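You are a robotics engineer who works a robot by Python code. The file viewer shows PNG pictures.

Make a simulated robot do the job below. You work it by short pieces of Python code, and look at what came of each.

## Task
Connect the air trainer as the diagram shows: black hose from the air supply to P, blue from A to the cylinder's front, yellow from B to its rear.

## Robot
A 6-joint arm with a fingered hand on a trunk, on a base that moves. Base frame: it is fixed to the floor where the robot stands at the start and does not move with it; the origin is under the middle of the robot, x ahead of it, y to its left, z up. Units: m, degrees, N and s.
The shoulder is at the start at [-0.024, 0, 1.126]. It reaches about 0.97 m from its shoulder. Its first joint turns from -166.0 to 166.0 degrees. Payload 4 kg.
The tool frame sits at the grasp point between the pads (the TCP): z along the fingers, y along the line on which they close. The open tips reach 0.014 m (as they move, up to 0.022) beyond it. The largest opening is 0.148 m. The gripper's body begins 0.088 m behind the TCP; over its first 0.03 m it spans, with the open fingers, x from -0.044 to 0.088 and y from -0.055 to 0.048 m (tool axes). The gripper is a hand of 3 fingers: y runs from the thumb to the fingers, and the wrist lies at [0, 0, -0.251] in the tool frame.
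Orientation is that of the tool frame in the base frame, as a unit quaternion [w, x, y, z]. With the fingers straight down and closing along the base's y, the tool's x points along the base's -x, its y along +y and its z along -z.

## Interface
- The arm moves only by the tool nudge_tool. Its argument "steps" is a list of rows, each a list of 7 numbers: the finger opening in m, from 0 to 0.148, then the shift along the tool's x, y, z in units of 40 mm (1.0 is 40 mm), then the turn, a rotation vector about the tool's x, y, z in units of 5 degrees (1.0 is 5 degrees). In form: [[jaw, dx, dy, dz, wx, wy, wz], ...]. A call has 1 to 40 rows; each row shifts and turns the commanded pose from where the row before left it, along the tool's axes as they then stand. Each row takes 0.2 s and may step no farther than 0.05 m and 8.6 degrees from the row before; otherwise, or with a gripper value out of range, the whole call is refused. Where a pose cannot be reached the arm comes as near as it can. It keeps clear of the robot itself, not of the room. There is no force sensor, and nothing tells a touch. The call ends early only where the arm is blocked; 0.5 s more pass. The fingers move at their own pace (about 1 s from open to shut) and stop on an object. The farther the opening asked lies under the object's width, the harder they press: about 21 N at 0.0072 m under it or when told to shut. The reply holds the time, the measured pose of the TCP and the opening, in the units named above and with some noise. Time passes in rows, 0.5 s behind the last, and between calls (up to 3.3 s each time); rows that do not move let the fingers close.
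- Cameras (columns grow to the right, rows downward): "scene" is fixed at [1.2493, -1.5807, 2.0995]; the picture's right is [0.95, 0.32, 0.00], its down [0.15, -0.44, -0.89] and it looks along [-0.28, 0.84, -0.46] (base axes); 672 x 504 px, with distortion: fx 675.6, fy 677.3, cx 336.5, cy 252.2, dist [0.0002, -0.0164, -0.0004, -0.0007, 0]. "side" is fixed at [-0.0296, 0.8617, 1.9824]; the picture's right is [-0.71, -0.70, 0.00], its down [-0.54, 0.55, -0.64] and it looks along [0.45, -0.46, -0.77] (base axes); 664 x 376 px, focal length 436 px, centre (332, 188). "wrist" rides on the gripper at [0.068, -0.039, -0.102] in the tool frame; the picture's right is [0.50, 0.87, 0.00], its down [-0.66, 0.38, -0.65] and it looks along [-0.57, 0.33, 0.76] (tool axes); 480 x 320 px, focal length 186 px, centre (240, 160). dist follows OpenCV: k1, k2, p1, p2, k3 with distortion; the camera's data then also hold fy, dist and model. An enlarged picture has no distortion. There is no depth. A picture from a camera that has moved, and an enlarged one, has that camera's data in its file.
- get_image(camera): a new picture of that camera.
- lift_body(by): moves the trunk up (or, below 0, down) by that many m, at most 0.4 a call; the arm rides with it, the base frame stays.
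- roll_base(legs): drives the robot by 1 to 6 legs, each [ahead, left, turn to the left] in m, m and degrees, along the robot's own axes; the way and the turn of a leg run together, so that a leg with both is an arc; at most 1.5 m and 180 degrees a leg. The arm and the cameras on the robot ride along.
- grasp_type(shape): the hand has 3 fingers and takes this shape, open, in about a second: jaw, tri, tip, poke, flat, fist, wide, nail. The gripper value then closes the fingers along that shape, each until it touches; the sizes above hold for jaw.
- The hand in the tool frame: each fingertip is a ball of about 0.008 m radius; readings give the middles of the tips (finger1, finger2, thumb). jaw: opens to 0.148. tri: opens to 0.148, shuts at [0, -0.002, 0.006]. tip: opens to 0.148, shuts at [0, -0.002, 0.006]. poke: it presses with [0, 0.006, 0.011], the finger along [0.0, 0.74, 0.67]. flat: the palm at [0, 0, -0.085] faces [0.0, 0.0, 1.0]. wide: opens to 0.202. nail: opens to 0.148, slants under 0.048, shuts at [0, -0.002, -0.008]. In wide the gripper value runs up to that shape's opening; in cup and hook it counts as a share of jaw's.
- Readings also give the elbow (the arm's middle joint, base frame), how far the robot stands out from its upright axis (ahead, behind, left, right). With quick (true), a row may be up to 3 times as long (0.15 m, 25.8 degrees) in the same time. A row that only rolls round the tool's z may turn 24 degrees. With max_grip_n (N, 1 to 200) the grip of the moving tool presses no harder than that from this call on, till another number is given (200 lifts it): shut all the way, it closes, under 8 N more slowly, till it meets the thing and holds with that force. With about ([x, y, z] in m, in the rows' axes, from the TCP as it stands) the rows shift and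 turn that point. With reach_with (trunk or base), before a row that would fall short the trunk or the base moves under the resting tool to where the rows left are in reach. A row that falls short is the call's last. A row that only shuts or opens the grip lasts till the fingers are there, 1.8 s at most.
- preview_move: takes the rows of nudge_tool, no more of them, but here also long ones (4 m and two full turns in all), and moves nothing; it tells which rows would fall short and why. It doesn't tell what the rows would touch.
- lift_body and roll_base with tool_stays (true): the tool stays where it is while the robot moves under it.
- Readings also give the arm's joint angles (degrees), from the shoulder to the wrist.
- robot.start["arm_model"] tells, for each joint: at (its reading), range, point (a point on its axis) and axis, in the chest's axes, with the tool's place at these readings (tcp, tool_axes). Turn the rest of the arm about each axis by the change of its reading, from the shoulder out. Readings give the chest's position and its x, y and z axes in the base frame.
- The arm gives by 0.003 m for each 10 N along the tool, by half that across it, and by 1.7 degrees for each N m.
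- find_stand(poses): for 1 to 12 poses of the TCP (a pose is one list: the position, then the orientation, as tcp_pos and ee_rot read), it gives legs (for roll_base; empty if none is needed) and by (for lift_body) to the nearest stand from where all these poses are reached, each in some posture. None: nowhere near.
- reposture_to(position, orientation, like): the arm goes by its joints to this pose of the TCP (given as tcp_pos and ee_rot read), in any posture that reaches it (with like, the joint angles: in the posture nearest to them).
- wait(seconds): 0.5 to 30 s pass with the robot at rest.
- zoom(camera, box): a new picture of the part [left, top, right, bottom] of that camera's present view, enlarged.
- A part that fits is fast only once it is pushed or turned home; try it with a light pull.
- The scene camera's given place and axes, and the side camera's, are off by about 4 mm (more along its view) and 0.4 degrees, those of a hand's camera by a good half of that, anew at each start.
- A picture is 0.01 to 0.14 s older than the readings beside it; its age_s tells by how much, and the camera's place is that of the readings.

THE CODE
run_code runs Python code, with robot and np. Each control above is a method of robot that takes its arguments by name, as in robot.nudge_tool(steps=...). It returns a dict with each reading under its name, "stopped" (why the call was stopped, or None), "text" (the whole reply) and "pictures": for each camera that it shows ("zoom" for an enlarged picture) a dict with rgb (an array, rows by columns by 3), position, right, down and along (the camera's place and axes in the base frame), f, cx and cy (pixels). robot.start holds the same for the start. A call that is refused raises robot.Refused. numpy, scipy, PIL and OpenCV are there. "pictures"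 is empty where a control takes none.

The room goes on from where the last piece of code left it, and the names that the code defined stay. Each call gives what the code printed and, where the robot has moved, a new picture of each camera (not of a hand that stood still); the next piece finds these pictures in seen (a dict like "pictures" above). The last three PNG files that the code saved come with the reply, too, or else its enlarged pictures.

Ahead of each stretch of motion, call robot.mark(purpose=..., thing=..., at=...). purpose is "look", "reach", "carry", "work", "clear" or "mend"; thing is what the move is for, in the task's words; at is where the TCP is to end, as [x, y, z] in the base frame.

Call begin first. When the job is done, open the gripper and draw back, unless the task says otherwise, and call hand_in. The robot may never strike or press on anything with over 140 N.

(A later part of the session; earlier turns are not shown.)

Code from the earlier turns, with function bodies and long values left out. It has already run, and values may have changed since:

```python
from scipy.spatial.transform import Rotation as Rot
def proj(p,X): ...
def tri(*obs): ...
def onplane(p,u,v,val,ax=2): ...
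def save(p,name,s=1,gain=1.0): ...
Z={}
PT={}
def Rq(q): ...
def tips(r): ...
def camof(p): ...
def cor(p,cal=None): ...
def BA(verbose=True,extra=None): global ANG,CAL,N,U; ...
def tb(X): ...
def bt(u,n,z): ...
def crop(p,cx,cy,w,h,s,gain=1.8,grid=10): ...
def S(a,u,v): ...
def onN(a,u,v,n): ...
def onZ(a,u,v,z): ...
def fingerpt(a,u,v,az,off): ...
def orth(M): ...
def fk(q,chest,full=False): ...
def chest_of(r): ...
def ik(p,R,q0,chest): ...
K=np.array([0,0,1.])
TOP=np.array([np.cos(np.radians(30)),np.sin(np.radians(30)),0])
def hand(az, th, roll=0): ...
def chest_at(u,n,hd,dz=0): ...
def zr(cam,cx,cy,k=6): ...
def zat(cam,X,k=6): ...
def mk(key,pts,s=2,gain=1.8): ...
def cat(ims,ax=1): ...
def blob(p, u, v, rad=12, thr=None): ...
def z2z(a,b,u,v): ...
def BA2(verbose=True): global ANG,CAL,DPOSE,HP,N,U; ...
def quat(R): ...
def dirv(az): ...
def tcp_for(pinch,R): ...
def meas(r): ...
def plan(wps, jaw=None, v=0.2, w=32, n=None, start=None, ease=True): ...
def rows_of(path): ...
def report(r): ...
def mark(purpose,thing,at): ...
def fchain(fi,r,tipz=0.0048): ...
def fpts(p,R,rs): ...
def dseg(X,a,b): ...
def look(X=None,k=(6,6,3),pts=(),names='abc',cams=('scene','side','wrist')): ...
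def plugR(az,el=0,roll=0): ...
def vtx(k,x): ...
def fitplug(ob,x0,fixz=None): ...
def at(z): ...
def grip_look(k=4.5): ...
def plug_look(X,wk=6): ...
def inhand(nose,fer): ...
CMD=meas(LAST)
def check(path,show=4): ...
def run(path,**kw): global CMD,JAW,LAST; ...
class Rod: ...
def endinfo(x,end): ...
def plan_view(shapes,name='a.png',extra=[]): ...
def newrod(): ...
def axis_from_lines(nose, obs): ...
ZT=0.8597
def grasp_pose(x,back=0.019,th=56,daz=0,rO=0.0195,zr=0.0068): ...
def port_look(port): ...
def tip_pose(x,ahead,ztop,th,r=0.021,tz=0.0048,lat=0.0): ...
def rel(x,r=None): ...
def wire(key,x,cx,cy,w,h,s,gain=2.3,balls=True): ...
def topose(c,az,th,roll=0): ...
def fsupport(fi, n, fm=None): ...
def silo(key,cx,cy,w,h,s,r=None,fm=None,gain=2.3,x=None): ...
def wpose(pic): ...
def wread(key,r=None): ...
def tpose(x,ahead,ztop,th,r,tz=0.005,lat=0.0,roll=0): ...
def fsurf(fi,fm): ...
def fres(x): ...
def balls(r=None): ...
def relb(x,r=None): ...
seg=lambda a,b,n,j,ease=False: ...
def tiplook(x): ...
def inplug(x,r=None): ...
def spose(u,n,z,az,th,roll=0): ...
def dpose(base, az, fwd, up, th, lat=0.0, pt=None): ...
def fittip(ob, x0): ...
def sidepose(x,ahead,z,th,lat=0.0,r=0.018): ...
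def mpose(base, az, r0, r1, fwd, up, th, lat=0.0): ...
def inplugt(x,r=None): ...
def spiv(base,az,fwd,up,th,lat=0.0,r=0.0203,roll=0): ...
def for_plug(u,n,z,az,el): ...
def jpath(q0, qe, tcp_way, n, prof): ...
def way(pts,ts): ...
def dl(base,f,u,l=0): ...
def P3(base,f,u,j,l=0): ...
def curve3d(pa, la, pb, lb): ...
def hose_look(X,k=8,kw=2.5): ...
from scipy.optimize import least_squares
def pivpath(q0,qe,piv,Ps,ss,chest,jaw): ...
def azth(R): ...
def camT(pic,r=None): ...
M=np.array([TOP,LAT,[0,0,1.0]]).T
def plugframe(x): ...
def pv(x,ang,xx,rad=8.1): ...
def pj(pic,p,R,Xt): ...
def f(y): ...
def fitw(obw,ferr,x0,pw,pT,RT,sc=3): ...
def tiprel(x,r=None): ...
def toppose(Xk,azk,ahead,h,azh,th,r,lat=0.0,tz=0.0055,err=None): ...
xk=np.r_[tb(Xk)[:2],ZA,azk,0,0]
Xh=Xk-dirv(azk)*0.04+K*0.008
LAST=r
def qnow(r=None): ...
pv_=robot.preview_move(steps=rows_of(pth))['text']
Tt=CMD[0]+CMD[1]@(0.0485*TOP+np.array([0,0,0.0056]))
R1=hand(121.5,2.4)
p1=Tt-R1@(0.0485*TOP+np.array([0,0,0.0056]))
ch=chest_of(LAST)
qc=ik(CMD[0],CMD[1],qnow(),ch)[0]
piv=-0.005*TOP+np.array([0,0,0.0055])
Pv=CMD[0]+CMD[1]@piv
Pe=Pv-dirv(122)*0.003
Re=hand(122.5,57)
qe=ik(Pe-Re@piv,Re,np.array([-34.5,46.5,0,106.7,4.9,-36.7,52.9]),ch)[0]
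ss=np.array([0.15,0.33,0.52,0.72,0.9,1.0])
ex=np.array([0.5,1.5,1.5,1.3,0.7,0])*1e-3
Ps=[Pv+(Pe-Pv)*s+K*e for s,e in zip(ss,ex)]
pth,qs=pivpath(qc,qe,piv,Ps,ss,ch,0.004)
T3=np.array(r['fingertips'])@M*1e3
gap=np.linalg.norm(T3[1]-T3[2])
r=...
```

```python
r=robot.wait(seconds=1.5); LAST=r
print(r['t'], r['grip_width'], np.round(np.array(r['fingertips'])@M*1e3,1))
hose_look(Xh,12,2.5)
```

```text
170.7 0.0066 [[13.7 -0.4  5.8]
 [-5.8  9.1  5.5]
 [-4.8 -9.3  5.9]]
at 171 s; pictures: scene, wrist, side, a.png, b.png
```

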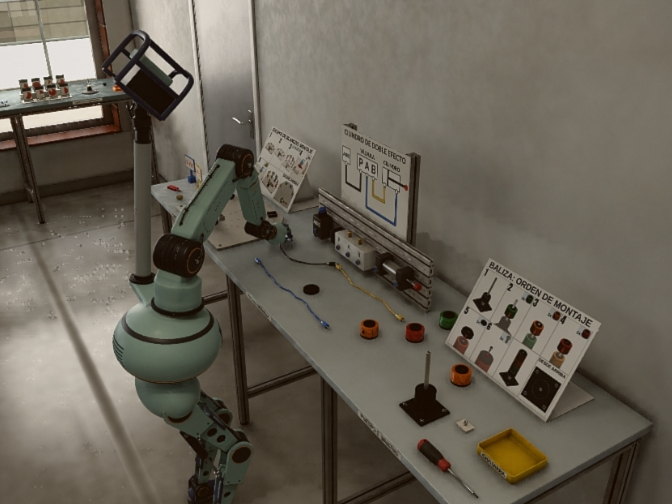

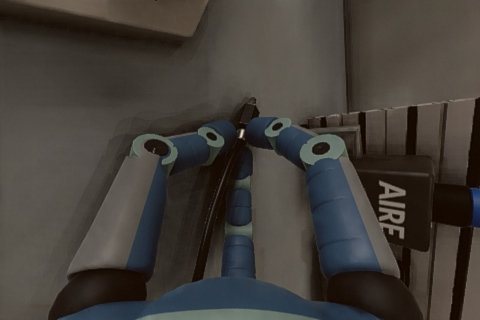

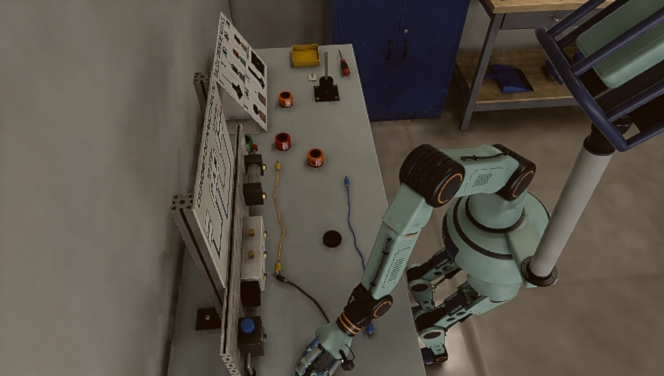

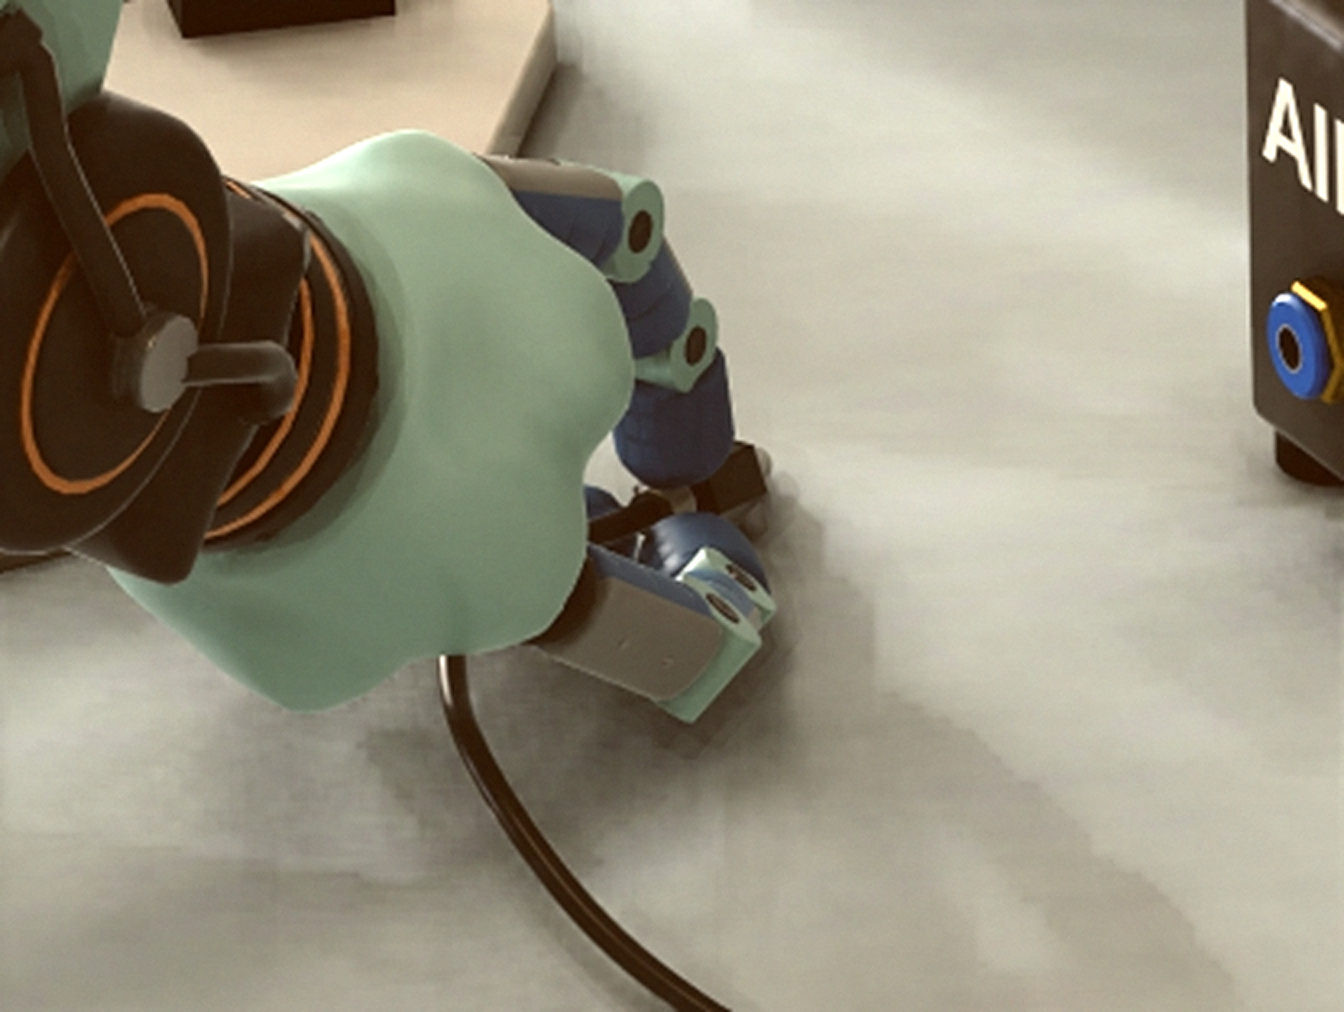

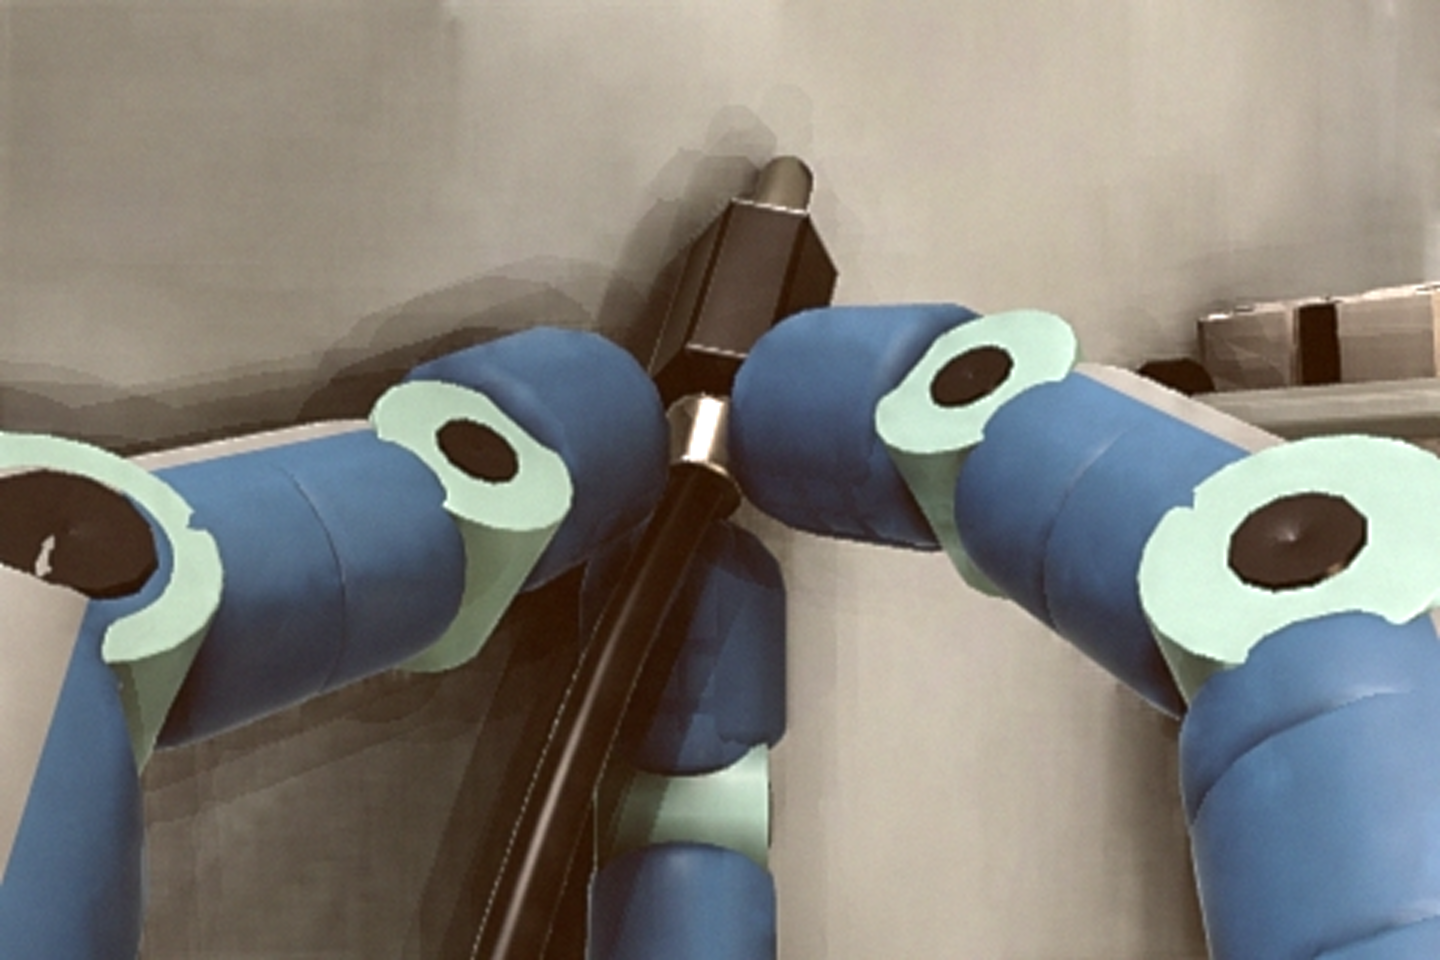

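```python
pm,Rm=meas(LAST)
Xp=pm+Rm@(np.array([0,0,0.018]))
Z['p_w']=zat('wrist',Xp,5); save(Z['p_w'],'b.png',3,3.0)
```

```text
at 171 s; pictures: b.png
```

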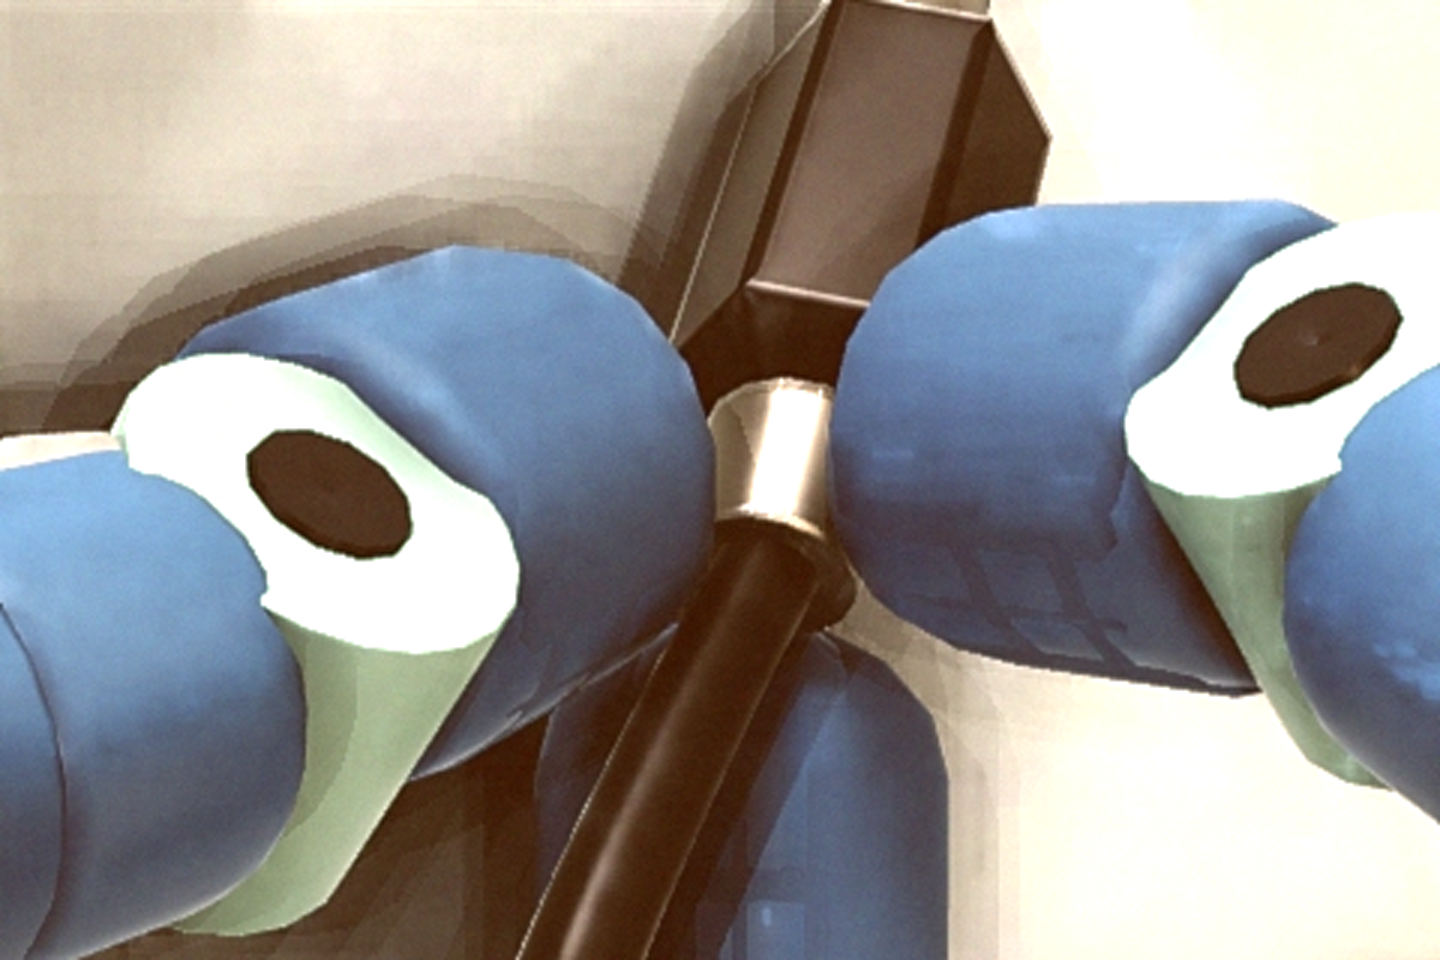

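```python
def zframe(x):
    a=np.array([np.tan(np.radians(x[3])),np.tan(np.radians(x[4])),1.0]); a/=np.linalg.norm(a)
    t=np.array([1.0,0,0])-a*a[0]; t/=np.linalg.norm(t); s=np.cross(t,a)
    return a,s,t
def zv(x,ang,xx,rad=8.1):
    a,s,t=zframe(x); g=np.radians(ang+x[5])
    return (x[:3]+a*xx+rad*(np.cos(g)*t+np.sin(g)*s))*1e-3
def fitz(key,obw,ferr,x0,sc=3,show=True):
    pw=cor(Z[key]); pT,RT=wpose(Z[key])
    def f(x):
        e=[]
        for a,xx,u,v in obw: e+=list(pj(pw,pT,RT,zv(x,a,xx))*sc-(u,v))
        for xx,u,v in ferr: e+=list(pj(pw,pT,RT,zv(x,0,xx,0))*sc-(u,v))
        return np.array(e)
    o=least_squares(f,x0); x=o.x
    a,s,t=zframe(x)
    print('plug in tool',np.round(x,1),'rms',round(np.sqrt(np.mean(o.fun**2)),2))
    for tp in np.array(LAST['fingertips'])@M*1e3:
        d=tp-x[:3]; print('  tip: along %.1f radial %.1f'%(d@a,np.hypot(d@s,d@t)))
    return x
pw=cor(Z['h_w']); pT,RT=wpose(Z['h_w'])
x0=np.array([12,0,37,20,0,0.])
for ang in range(-30,330,60): print(ang,np.round(pj(pw,pT,RT,zv(x0,ang,0))*3),np.round(pj(pw,pT,RT,zv(x0,ang,-22))*3))
```

```text
-30 [857. 309.] [806. 446.]
30 [823. 248.] [767. 383.]
90 [748. 235.] [685. 367.]
150 [712. 284.] [648. 415.]
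210 [747. 342.] [689. 473.]
270 [817. 354.] [764. 489.]
at 171 s; pictures: none, as the robot has not moved
```

```python
x=fitz('h_w',[(-30,0,838,273),(30,0,809,213),(90,0,733,201),(150,0,690,243),(90,-22,690,346)],[(-33,700,490),(12,787,182)],x0)
```

```text
plug in tool [11.8 -3.7 40.2 18.9 -7.9 -4. ] rms 1.66
  tip: along -32.1 radial 13.0
  tip: along -39.9 radial 9.4
  tip: along -36.8 radial 11.5
at 171 s; pictures: none, as the robot has not moved
```

```python
print(PT['AIR'], tb(PT['AIR']))
pa=PT['AIR']-N*0.079+K*0.001
w1=(CMD[0]+K*0.016+dirv(60)*0.002,hand(121,60))
w2=(0.5*(CMD[0]+pa)+K*0.014-N*0.004,hand(106,68))
w3=(pa,hand(90,75))
pth=[(CMD[0]+K*0.001,CMD[1],0.0),(CMD[0]+K*0.004,CMD[1],0.0)]
pth+=plan([w1,w2,w3],jaw=0.0,v=0.08,w=22,start=pth[-1][:2])
print(len(pth)); check(pth)
print(robot.preview_move(steps=rows_of(pth))['text'])
```

```text
[0.3684 0.6836 0.9195] [-0.1545  0.761   0.9195]
13
13 rows; max joint step [1. 1. 0. 1. 5. 4. 1.] min|j6| 37.0 end [-42.  49.   0. 111.  45. -68.  46.]
every row is in reach
fingertips at the last pose, as now bent (base frame): [[0.322, 0.628, 0.932], [0.325, 0.619, 0.914], [0.312, 0.63, 0.914]]
at 171 s; pictures: scene, wrist, side
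```

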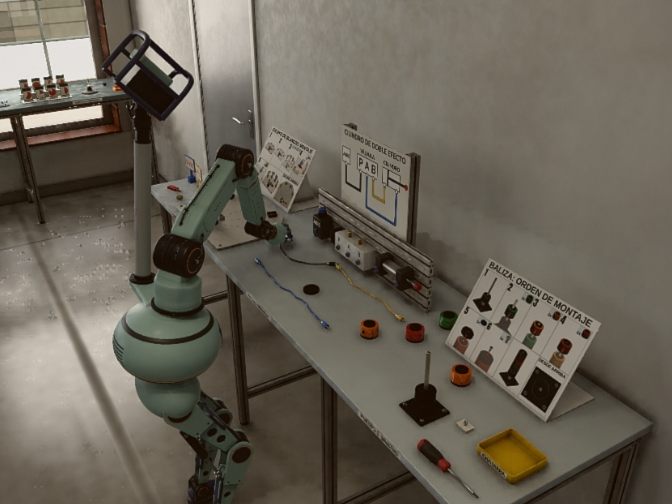

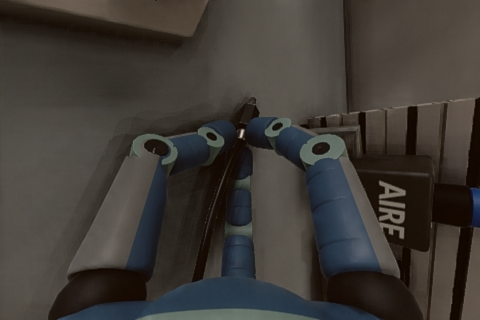

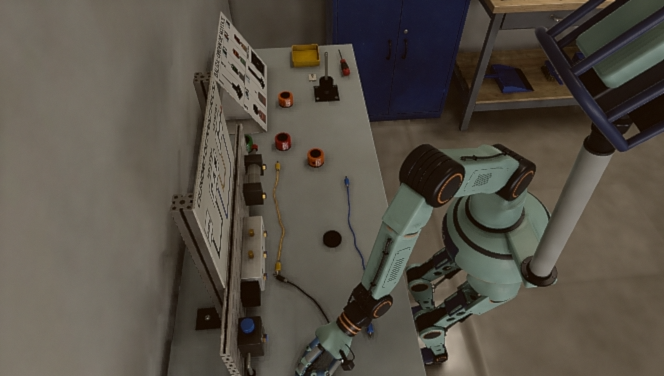

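```python
mark('carry','black hose plug to the air supply',pth[-1][0])
r=run(pth,max_grip_n=5)
def port_look(name,back=0.02,ks=10,kc=16,kw=3.5):
    X=PT[name]-N*back
    Z['q_s']=zat('side',X,ks); Z['q_c']=zat('scene',X,kc); Z['q_w']=zat('wrist',X,kw)
    save(Z['q_s'],'a.png',2,2.0); save(Z['q_c'],'b.png',2,2.2); save(Z['q_w'],'c.png',3,2.6)
port_look('AIR',0.035,8,14,3)
```

```text
t 173.8 stopped None tcp [-155.8095  678.8491  920.6   ] err mm [-1.292  -3.1281  0.1008] err deg [ 0.12  0.16 -0.01]
 grip 0.0039 tips(top,lat,z) [[11.6, 0.3, 5.0], [-4.0, 8.2, 6.7], [-4.9, -7.5, 5.8]] q [-42.8, 49.1, 0.0, 111.8, 45.5, -68.7, 46.4]
at 174 s; pictures: scene, wrist, side, a.png, b.png, c.png
```

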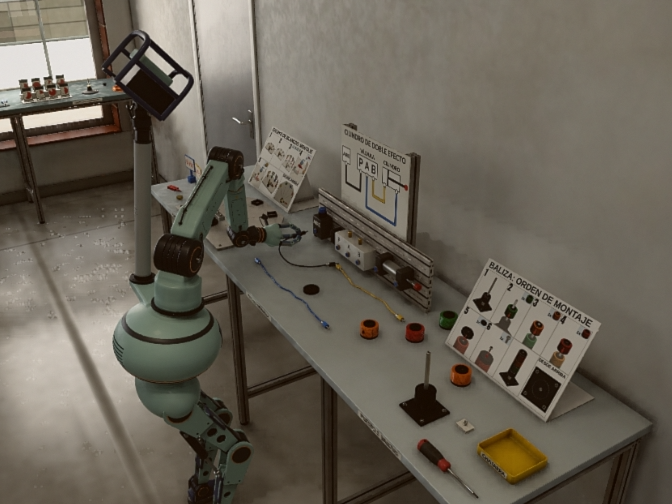

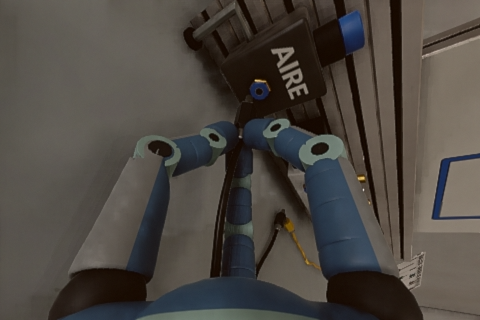

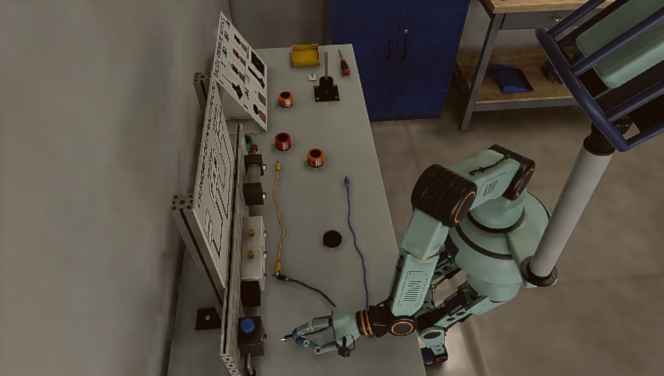

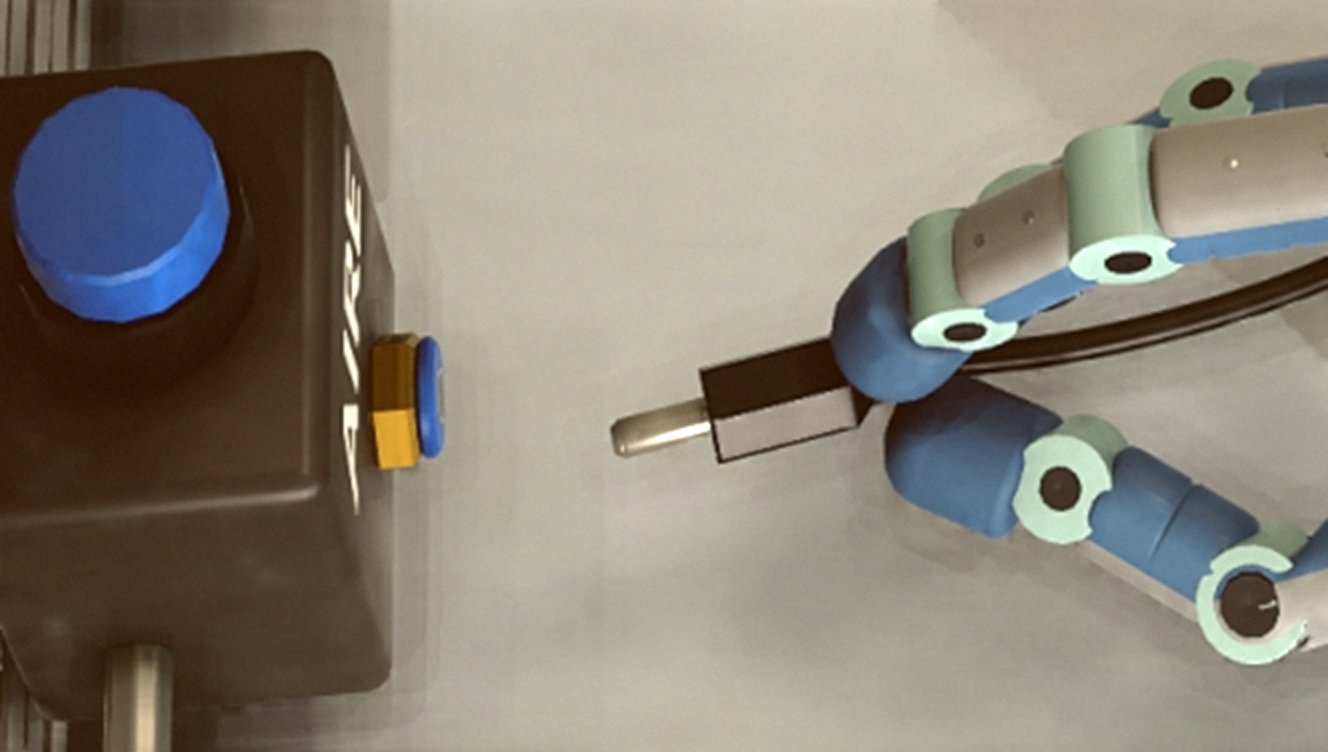

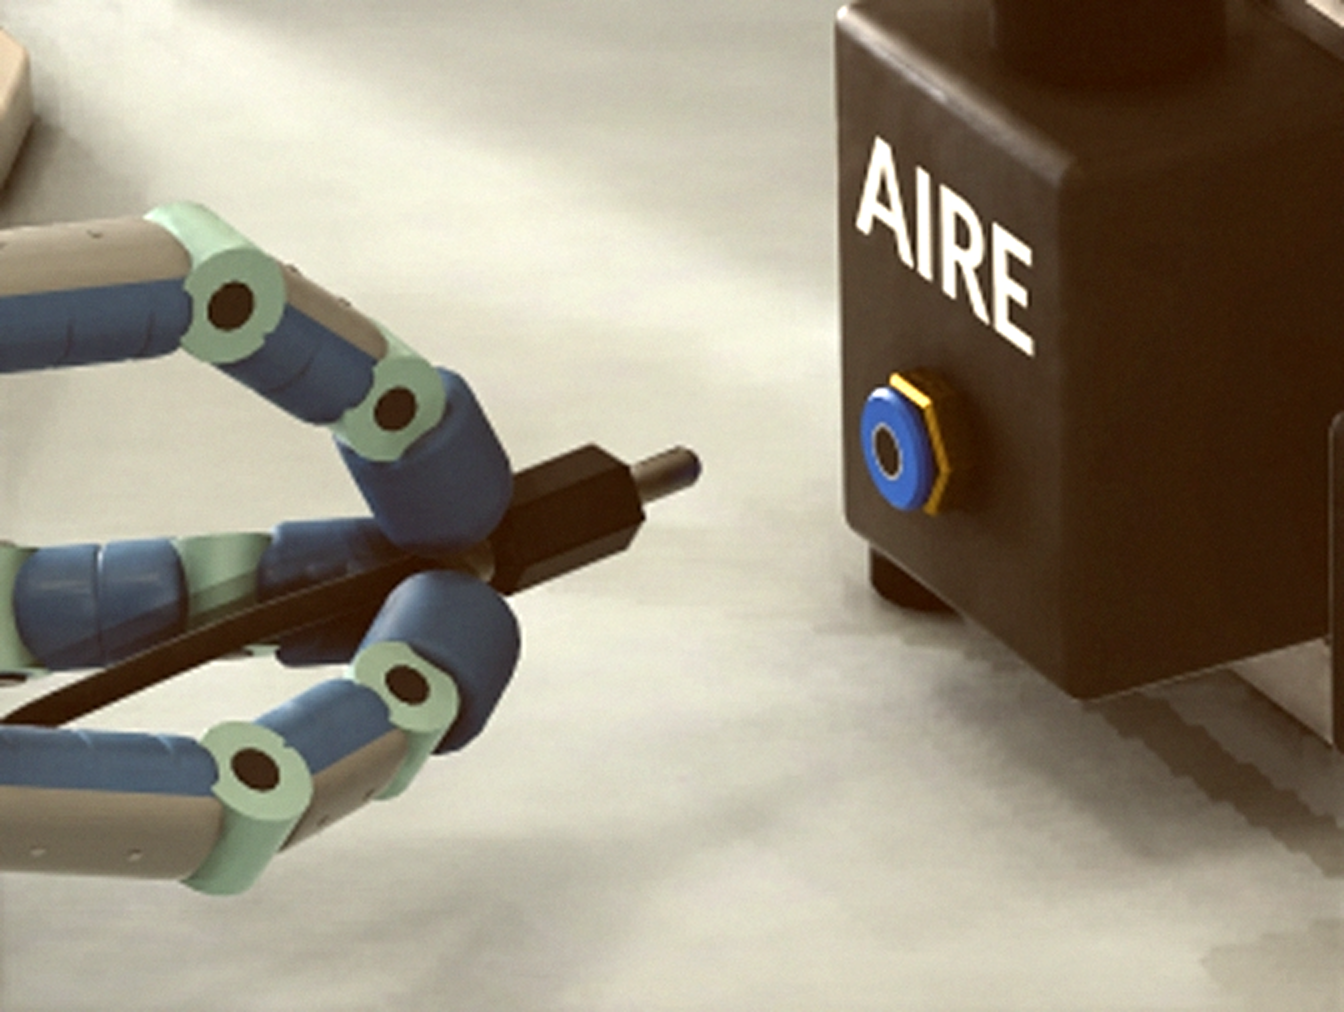

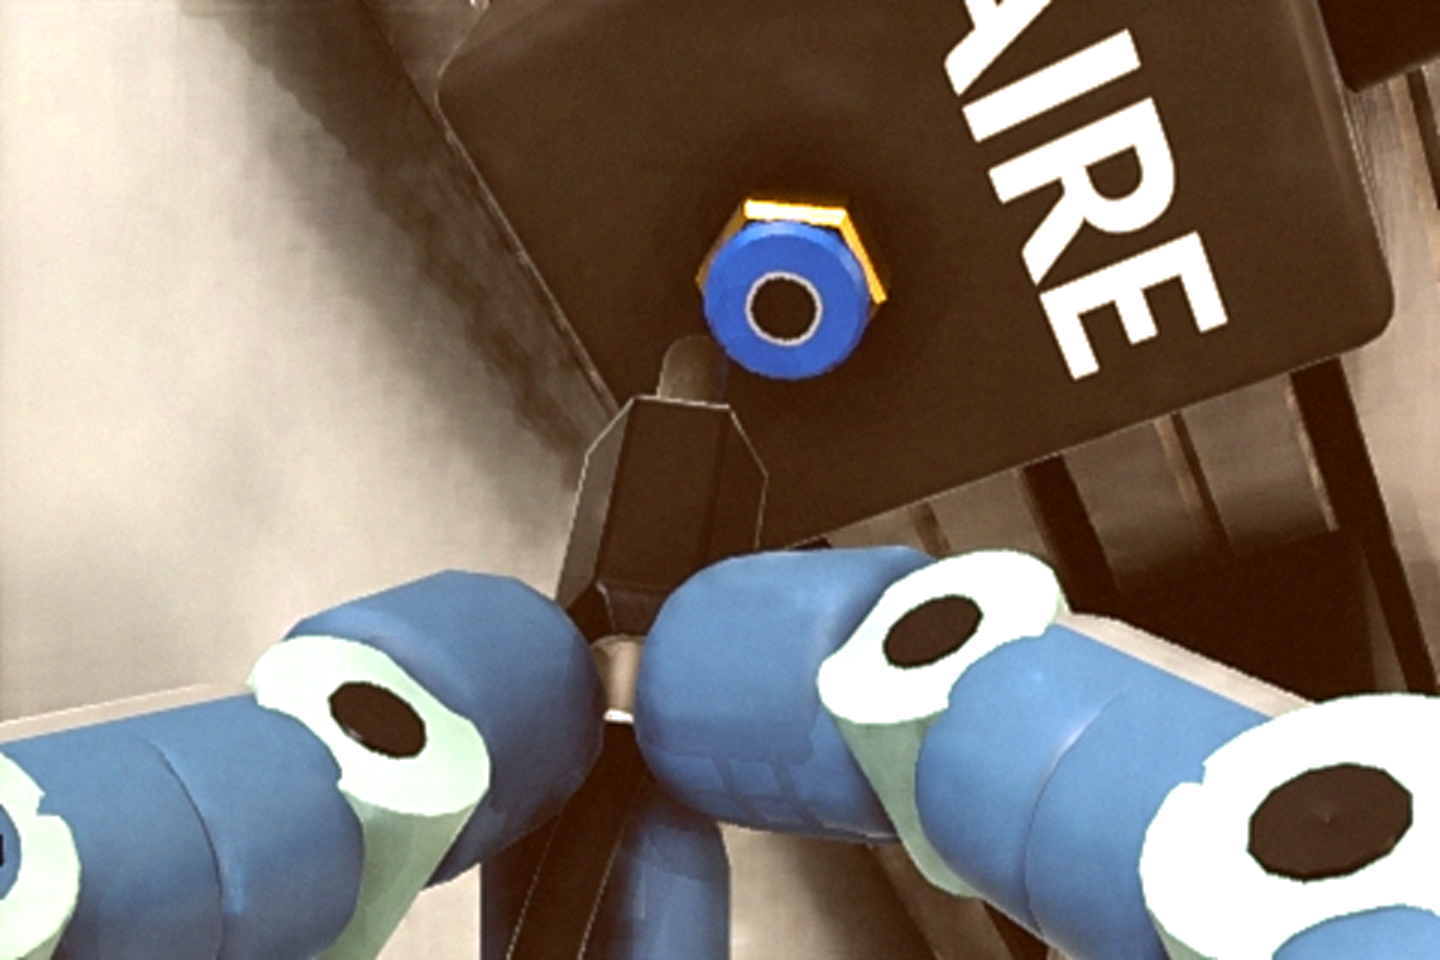

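```python
MW=np.array([K,-U,N]).T   # world plug frame: (top=up, lat=?, z=+n)
print(np.round(hand(90,90)@M,2), np.round(np.array([K,U,N]).T,2))
MW=hand(90,90)@M
def fitport(name,obs,holes,x0,verbose=True):
    """obs: key->list of (ang,xx,rad,u,v) in saved-picture px; plug pose in mm relative to the port, axes (up,lat,n)"""
    P0=PT[name]; pics={k:cor(Z[k]) for k in obs}; sc={k:(3 if k.endswith('w') else 2) for k in obs}
    off={k:(np.array(holes[k])-np.array(proj(pics[k],P0))*sc[k] if k in holes else np.zeros(2)) for k in obs}
    def f(x):
        e=[]
        for k,l in obs.items():
            for a,xx,rad,u,v in l: e+=list(np.array(proj(pics[k],P0+MW@zv(x,a,xx,rad)))*sc[k]+off[k]-(u,v))
        e.append(0.01*(x[5]-x0[5]))
        return np.array(e)
    o=least_squares(f,x0); x=o.x; a,s,t=zframe(x)
    if verbose:
        print('offsets px',{k:np.round(v,1) for k,v in off.items()},'rms',round(np.sqrt(np.mean(o.fun**2)),2))
        print('hex front (up,lat,n)',np.round(x[:3],1),'tilt up/lat',np.round(x[3:5],1),'roll',round(x[5],1),'nose',np.round(x[:3]+15*a,1))
    return x
obs={'q_s':[(0,15,0,611,439),(0,0,0,708,416),(0,-22,0,848,383)],
     'q_c':[(0,15,0,697,465),(0,0,0,622,488)],
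     'q_w':[(90,0,8.1,636,396),(30,0,8.1,729,405),(-30,0,8.1,767,475),(150,0,8.1,585,455),(90,-22,8.1,596,580),(0,12.5,0,695,368)]}
holes={'q_s':(439,396),'q_c':(887,448),'q_w':(784,308)}
xp=fitport('AIR',obs,holes,np.array([0,-5,-40,0,-8,0.]))
xw=fitz('q_w',[(90,0,636,396),(30,0,729,405),(-30,0,767,475),(150,0,585,455),(90,-22,596,580)],[(12.5,695,368)],x0)
print(np.round(tb(PT['AIR']+MW@np.array([0,1e-3,0]))-tb(PT['AIR']),4))
```

```text
[[ 0.    0.77  0.64]
 [ 0.   -0.64  0.77]
 [ 1.    0.   -0.  ]] [[ 0.    0.77  0.64]
 [ 0.   -0.64  0.77]
 [ 1.    0.    0.  ]]
offsets px {'q_s': array([ 1.4, -0.5]), 'q_c': array([ 0.6, -2. ]), 'q_w': array([2.7, 8.9])} rms 3.19
hex front (up,lat,n) [  0.2  -6.8 -40.9] tilt up/lat [ 0.7 -9.9] roll -3.8 nose [  0.4  -9.4 -26.1]
plug in tool [ 11.   -6.8  38.3  15.6 -10.4  -1. ] rms 1.47
  tip: along -32.6 radial 9.7
  tip: along -36.6 radial 10.6
  tip: along -34.9 radial 9.5
[0.001 0.    0.   ]
at 174 s; pictures: none, as the robot has not moved
```

```python
def align(name,xp,gap,du=0.0,dl=0.0,frac=1.0):
    """commanded pose that squares the plug and puts its nose gap mm before the hole"""
    a,s,t=zframe(xp); aw=MW@a; nose=PT[name]+MW@((xp[:3]+15*a)*1e-3)
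    ax=np.cross(aw,N); ang=np.arcsin(np.linalg.norm(ax))*frac
    Rd=Rot.from_rotvec(ax/max(np.linalg.norm(ax),1e-9)*ang).as_matrix()
    tgt=PT[name]+MW@(np.array([du,dl,-gap])*1e-3)
    return (tgt+Rd@(CMD[0]-nose),Rd@CMD[1])
w=align('AIR',xp,4.5)
pth=plan([w],jaw=0.0,n=6)
check(pth)
mark('carry','black hose plug to the air supply',w[0])
r=run(pth)
port_look('AIR',0.015,12,22,4.5)
```

```text
6 rows; max joint step [0. 1. 0. 2. 4. 1. 2.] min|j6| 67.0 end [-44.  52.   0. 102.  59. -67.  38.]
t 175.4 stopped None tcp [-154.0523  699.7061  919.8   ] err mm [ 0.3076 -3.0535 -0.9768] err deg [-0.13  0.2   0.39]
 grip 0.0039 tips(top,lat,z) [[11.6, 0.3, 5.0], [-4.0, 8.2, 6.7], [-4.9, -7.5, 5.8]] q [-44.2, 51.5, 0.0, 102.3, 59.2, -66.8, 38.7]
at 175 s; pictures: scene, wrist, side, a.png, b.png, c.png
```

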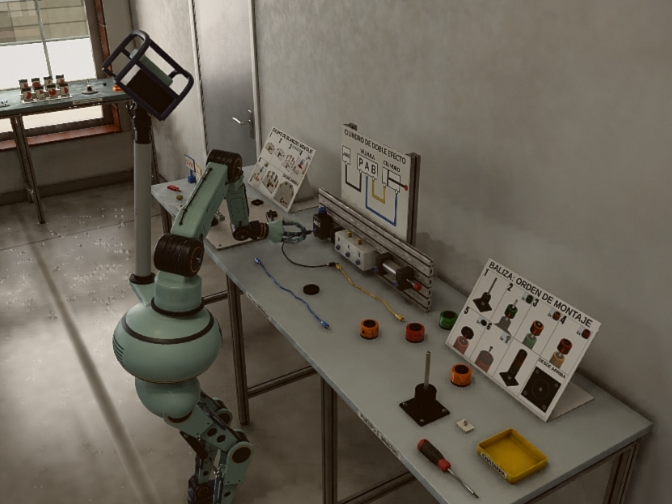

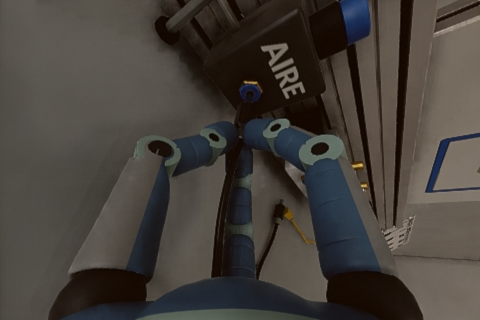

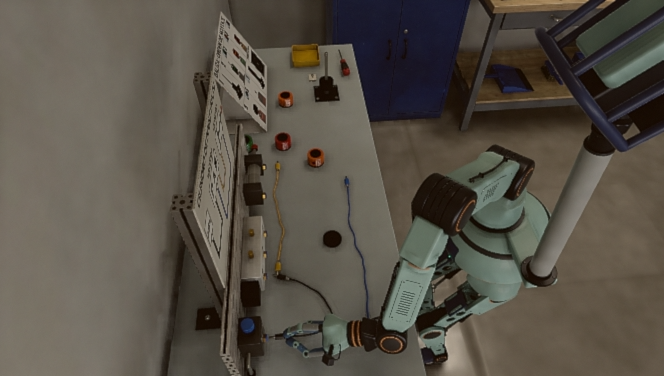

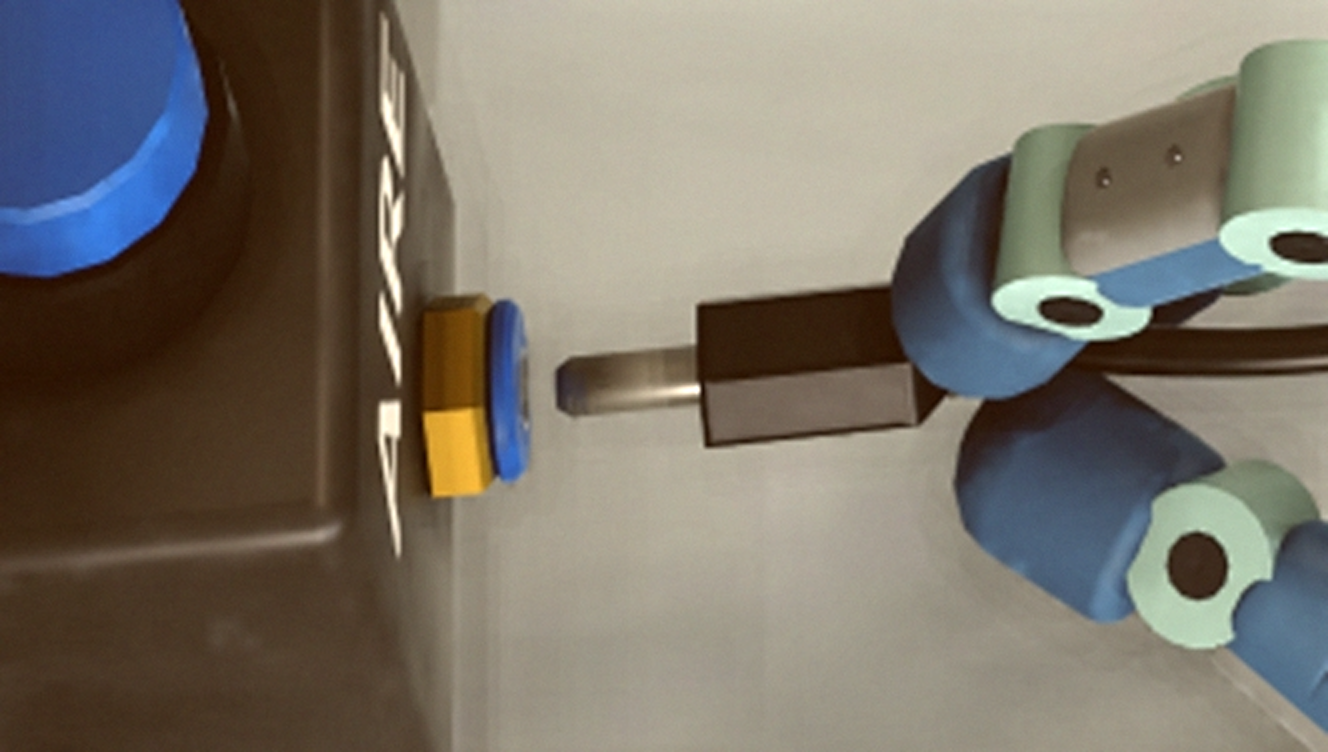

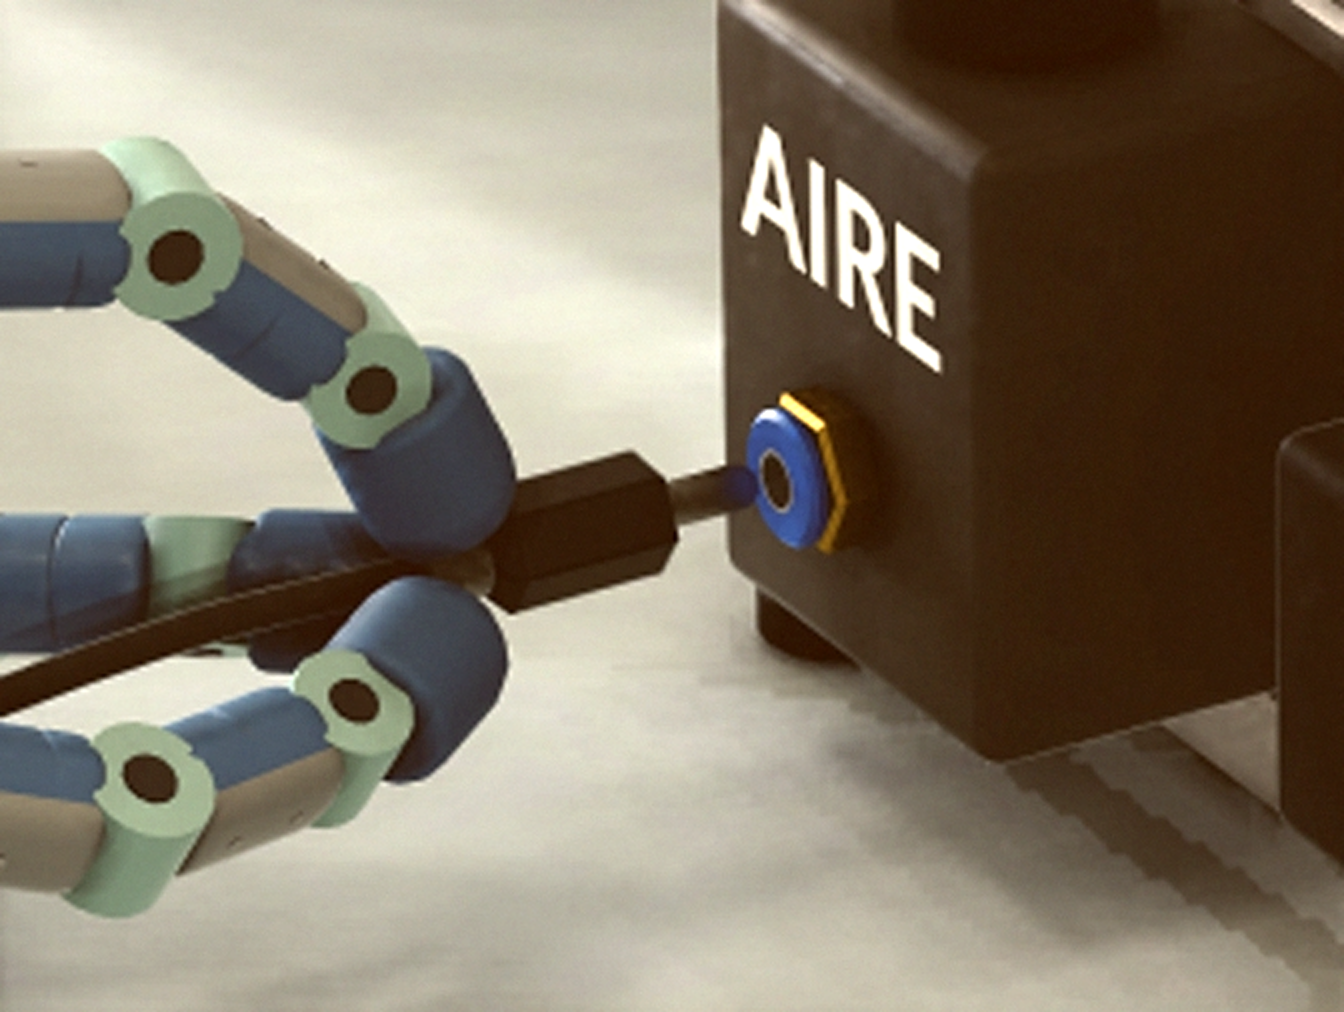

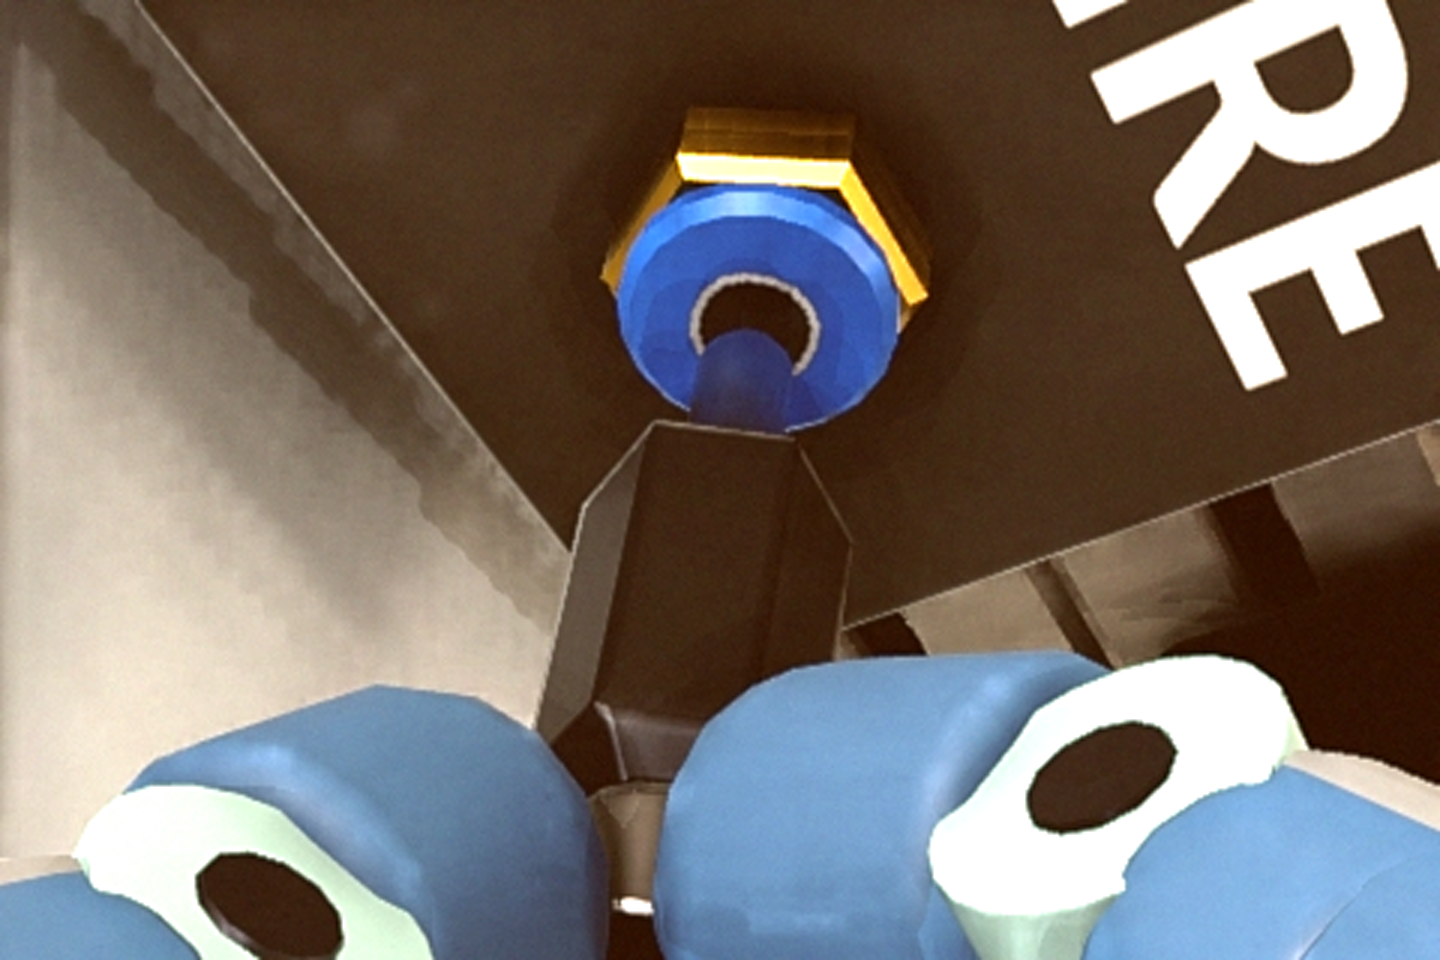

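```python
obs={'q_s':[(0,15,0,557,386),(0,0,0,704,374),(0,-22,0,912,357)],
     'q_c':[(0,15,0,751,485),(0,0,0,653,509)],
     'q_w':[(90,0,8.1,653,421),(30,0,8.1,797,438),(-30,0,8.1,852,542),(150,0,8.1,581,508),(90,-22,8.1,595,703)]}
holes={'q_s':(523,390),'q_c':(775,479),'q_w':(756,329)}
xp=fitport('AIR',obs,holes,np.array([0,0,-19,0,0,0.]))
a,s,t=zframe(xp); nose=xp[:3]+15*a
assert np.hypot(*nose[:2])<1.6 and np.hypot(*xp[3:5])<5
w0=align('AIR',xp,2.0,frac=0.6); w1=(w0[0]+N*0.012,w0[1])
pth=[(w0[0],w0[1],0.0)]+[(w0[0]+N*d*1e-3,w0[1],0.0) for d in (2.5,5,8,11)]
mark('work','black hose plug into the air supply',pth[-1][0])
r=run(pth)
port_look('AIR',0.015,12,22,4.5)
```

```text
offsets px {'q_s': array([4. , 1.1]), 'q_c': array([0.3, 0.4]), 'q_w': array([5. , 8.1])} rms 2.14
hex front (up,lat,n) [  0.   -0.1 -18.3] tilt up/lat [ 0.2 -0.5] roll -4.4 nose [ 0.1 -0.2 -3.3]
t 176.7 stopped None tcp [-153.6155  709.1807  921.    ] err mm [ 0.8215 -5.9251  0.1804] err deg [-0.06  0.1   0.05]
 grip 0.0042 tips(top,lat,z) [[11.6, 0.3, 5.0], [-4.0, 8.2, 6.7], [-4.9, -7.5, 5.8]] q [-43.6, 52.0, 0.0, 100.4, 59.6, -66.0, 37.5]
at 177 s; pictures: scene, wrist, side, a.png, b.png, c.png
```

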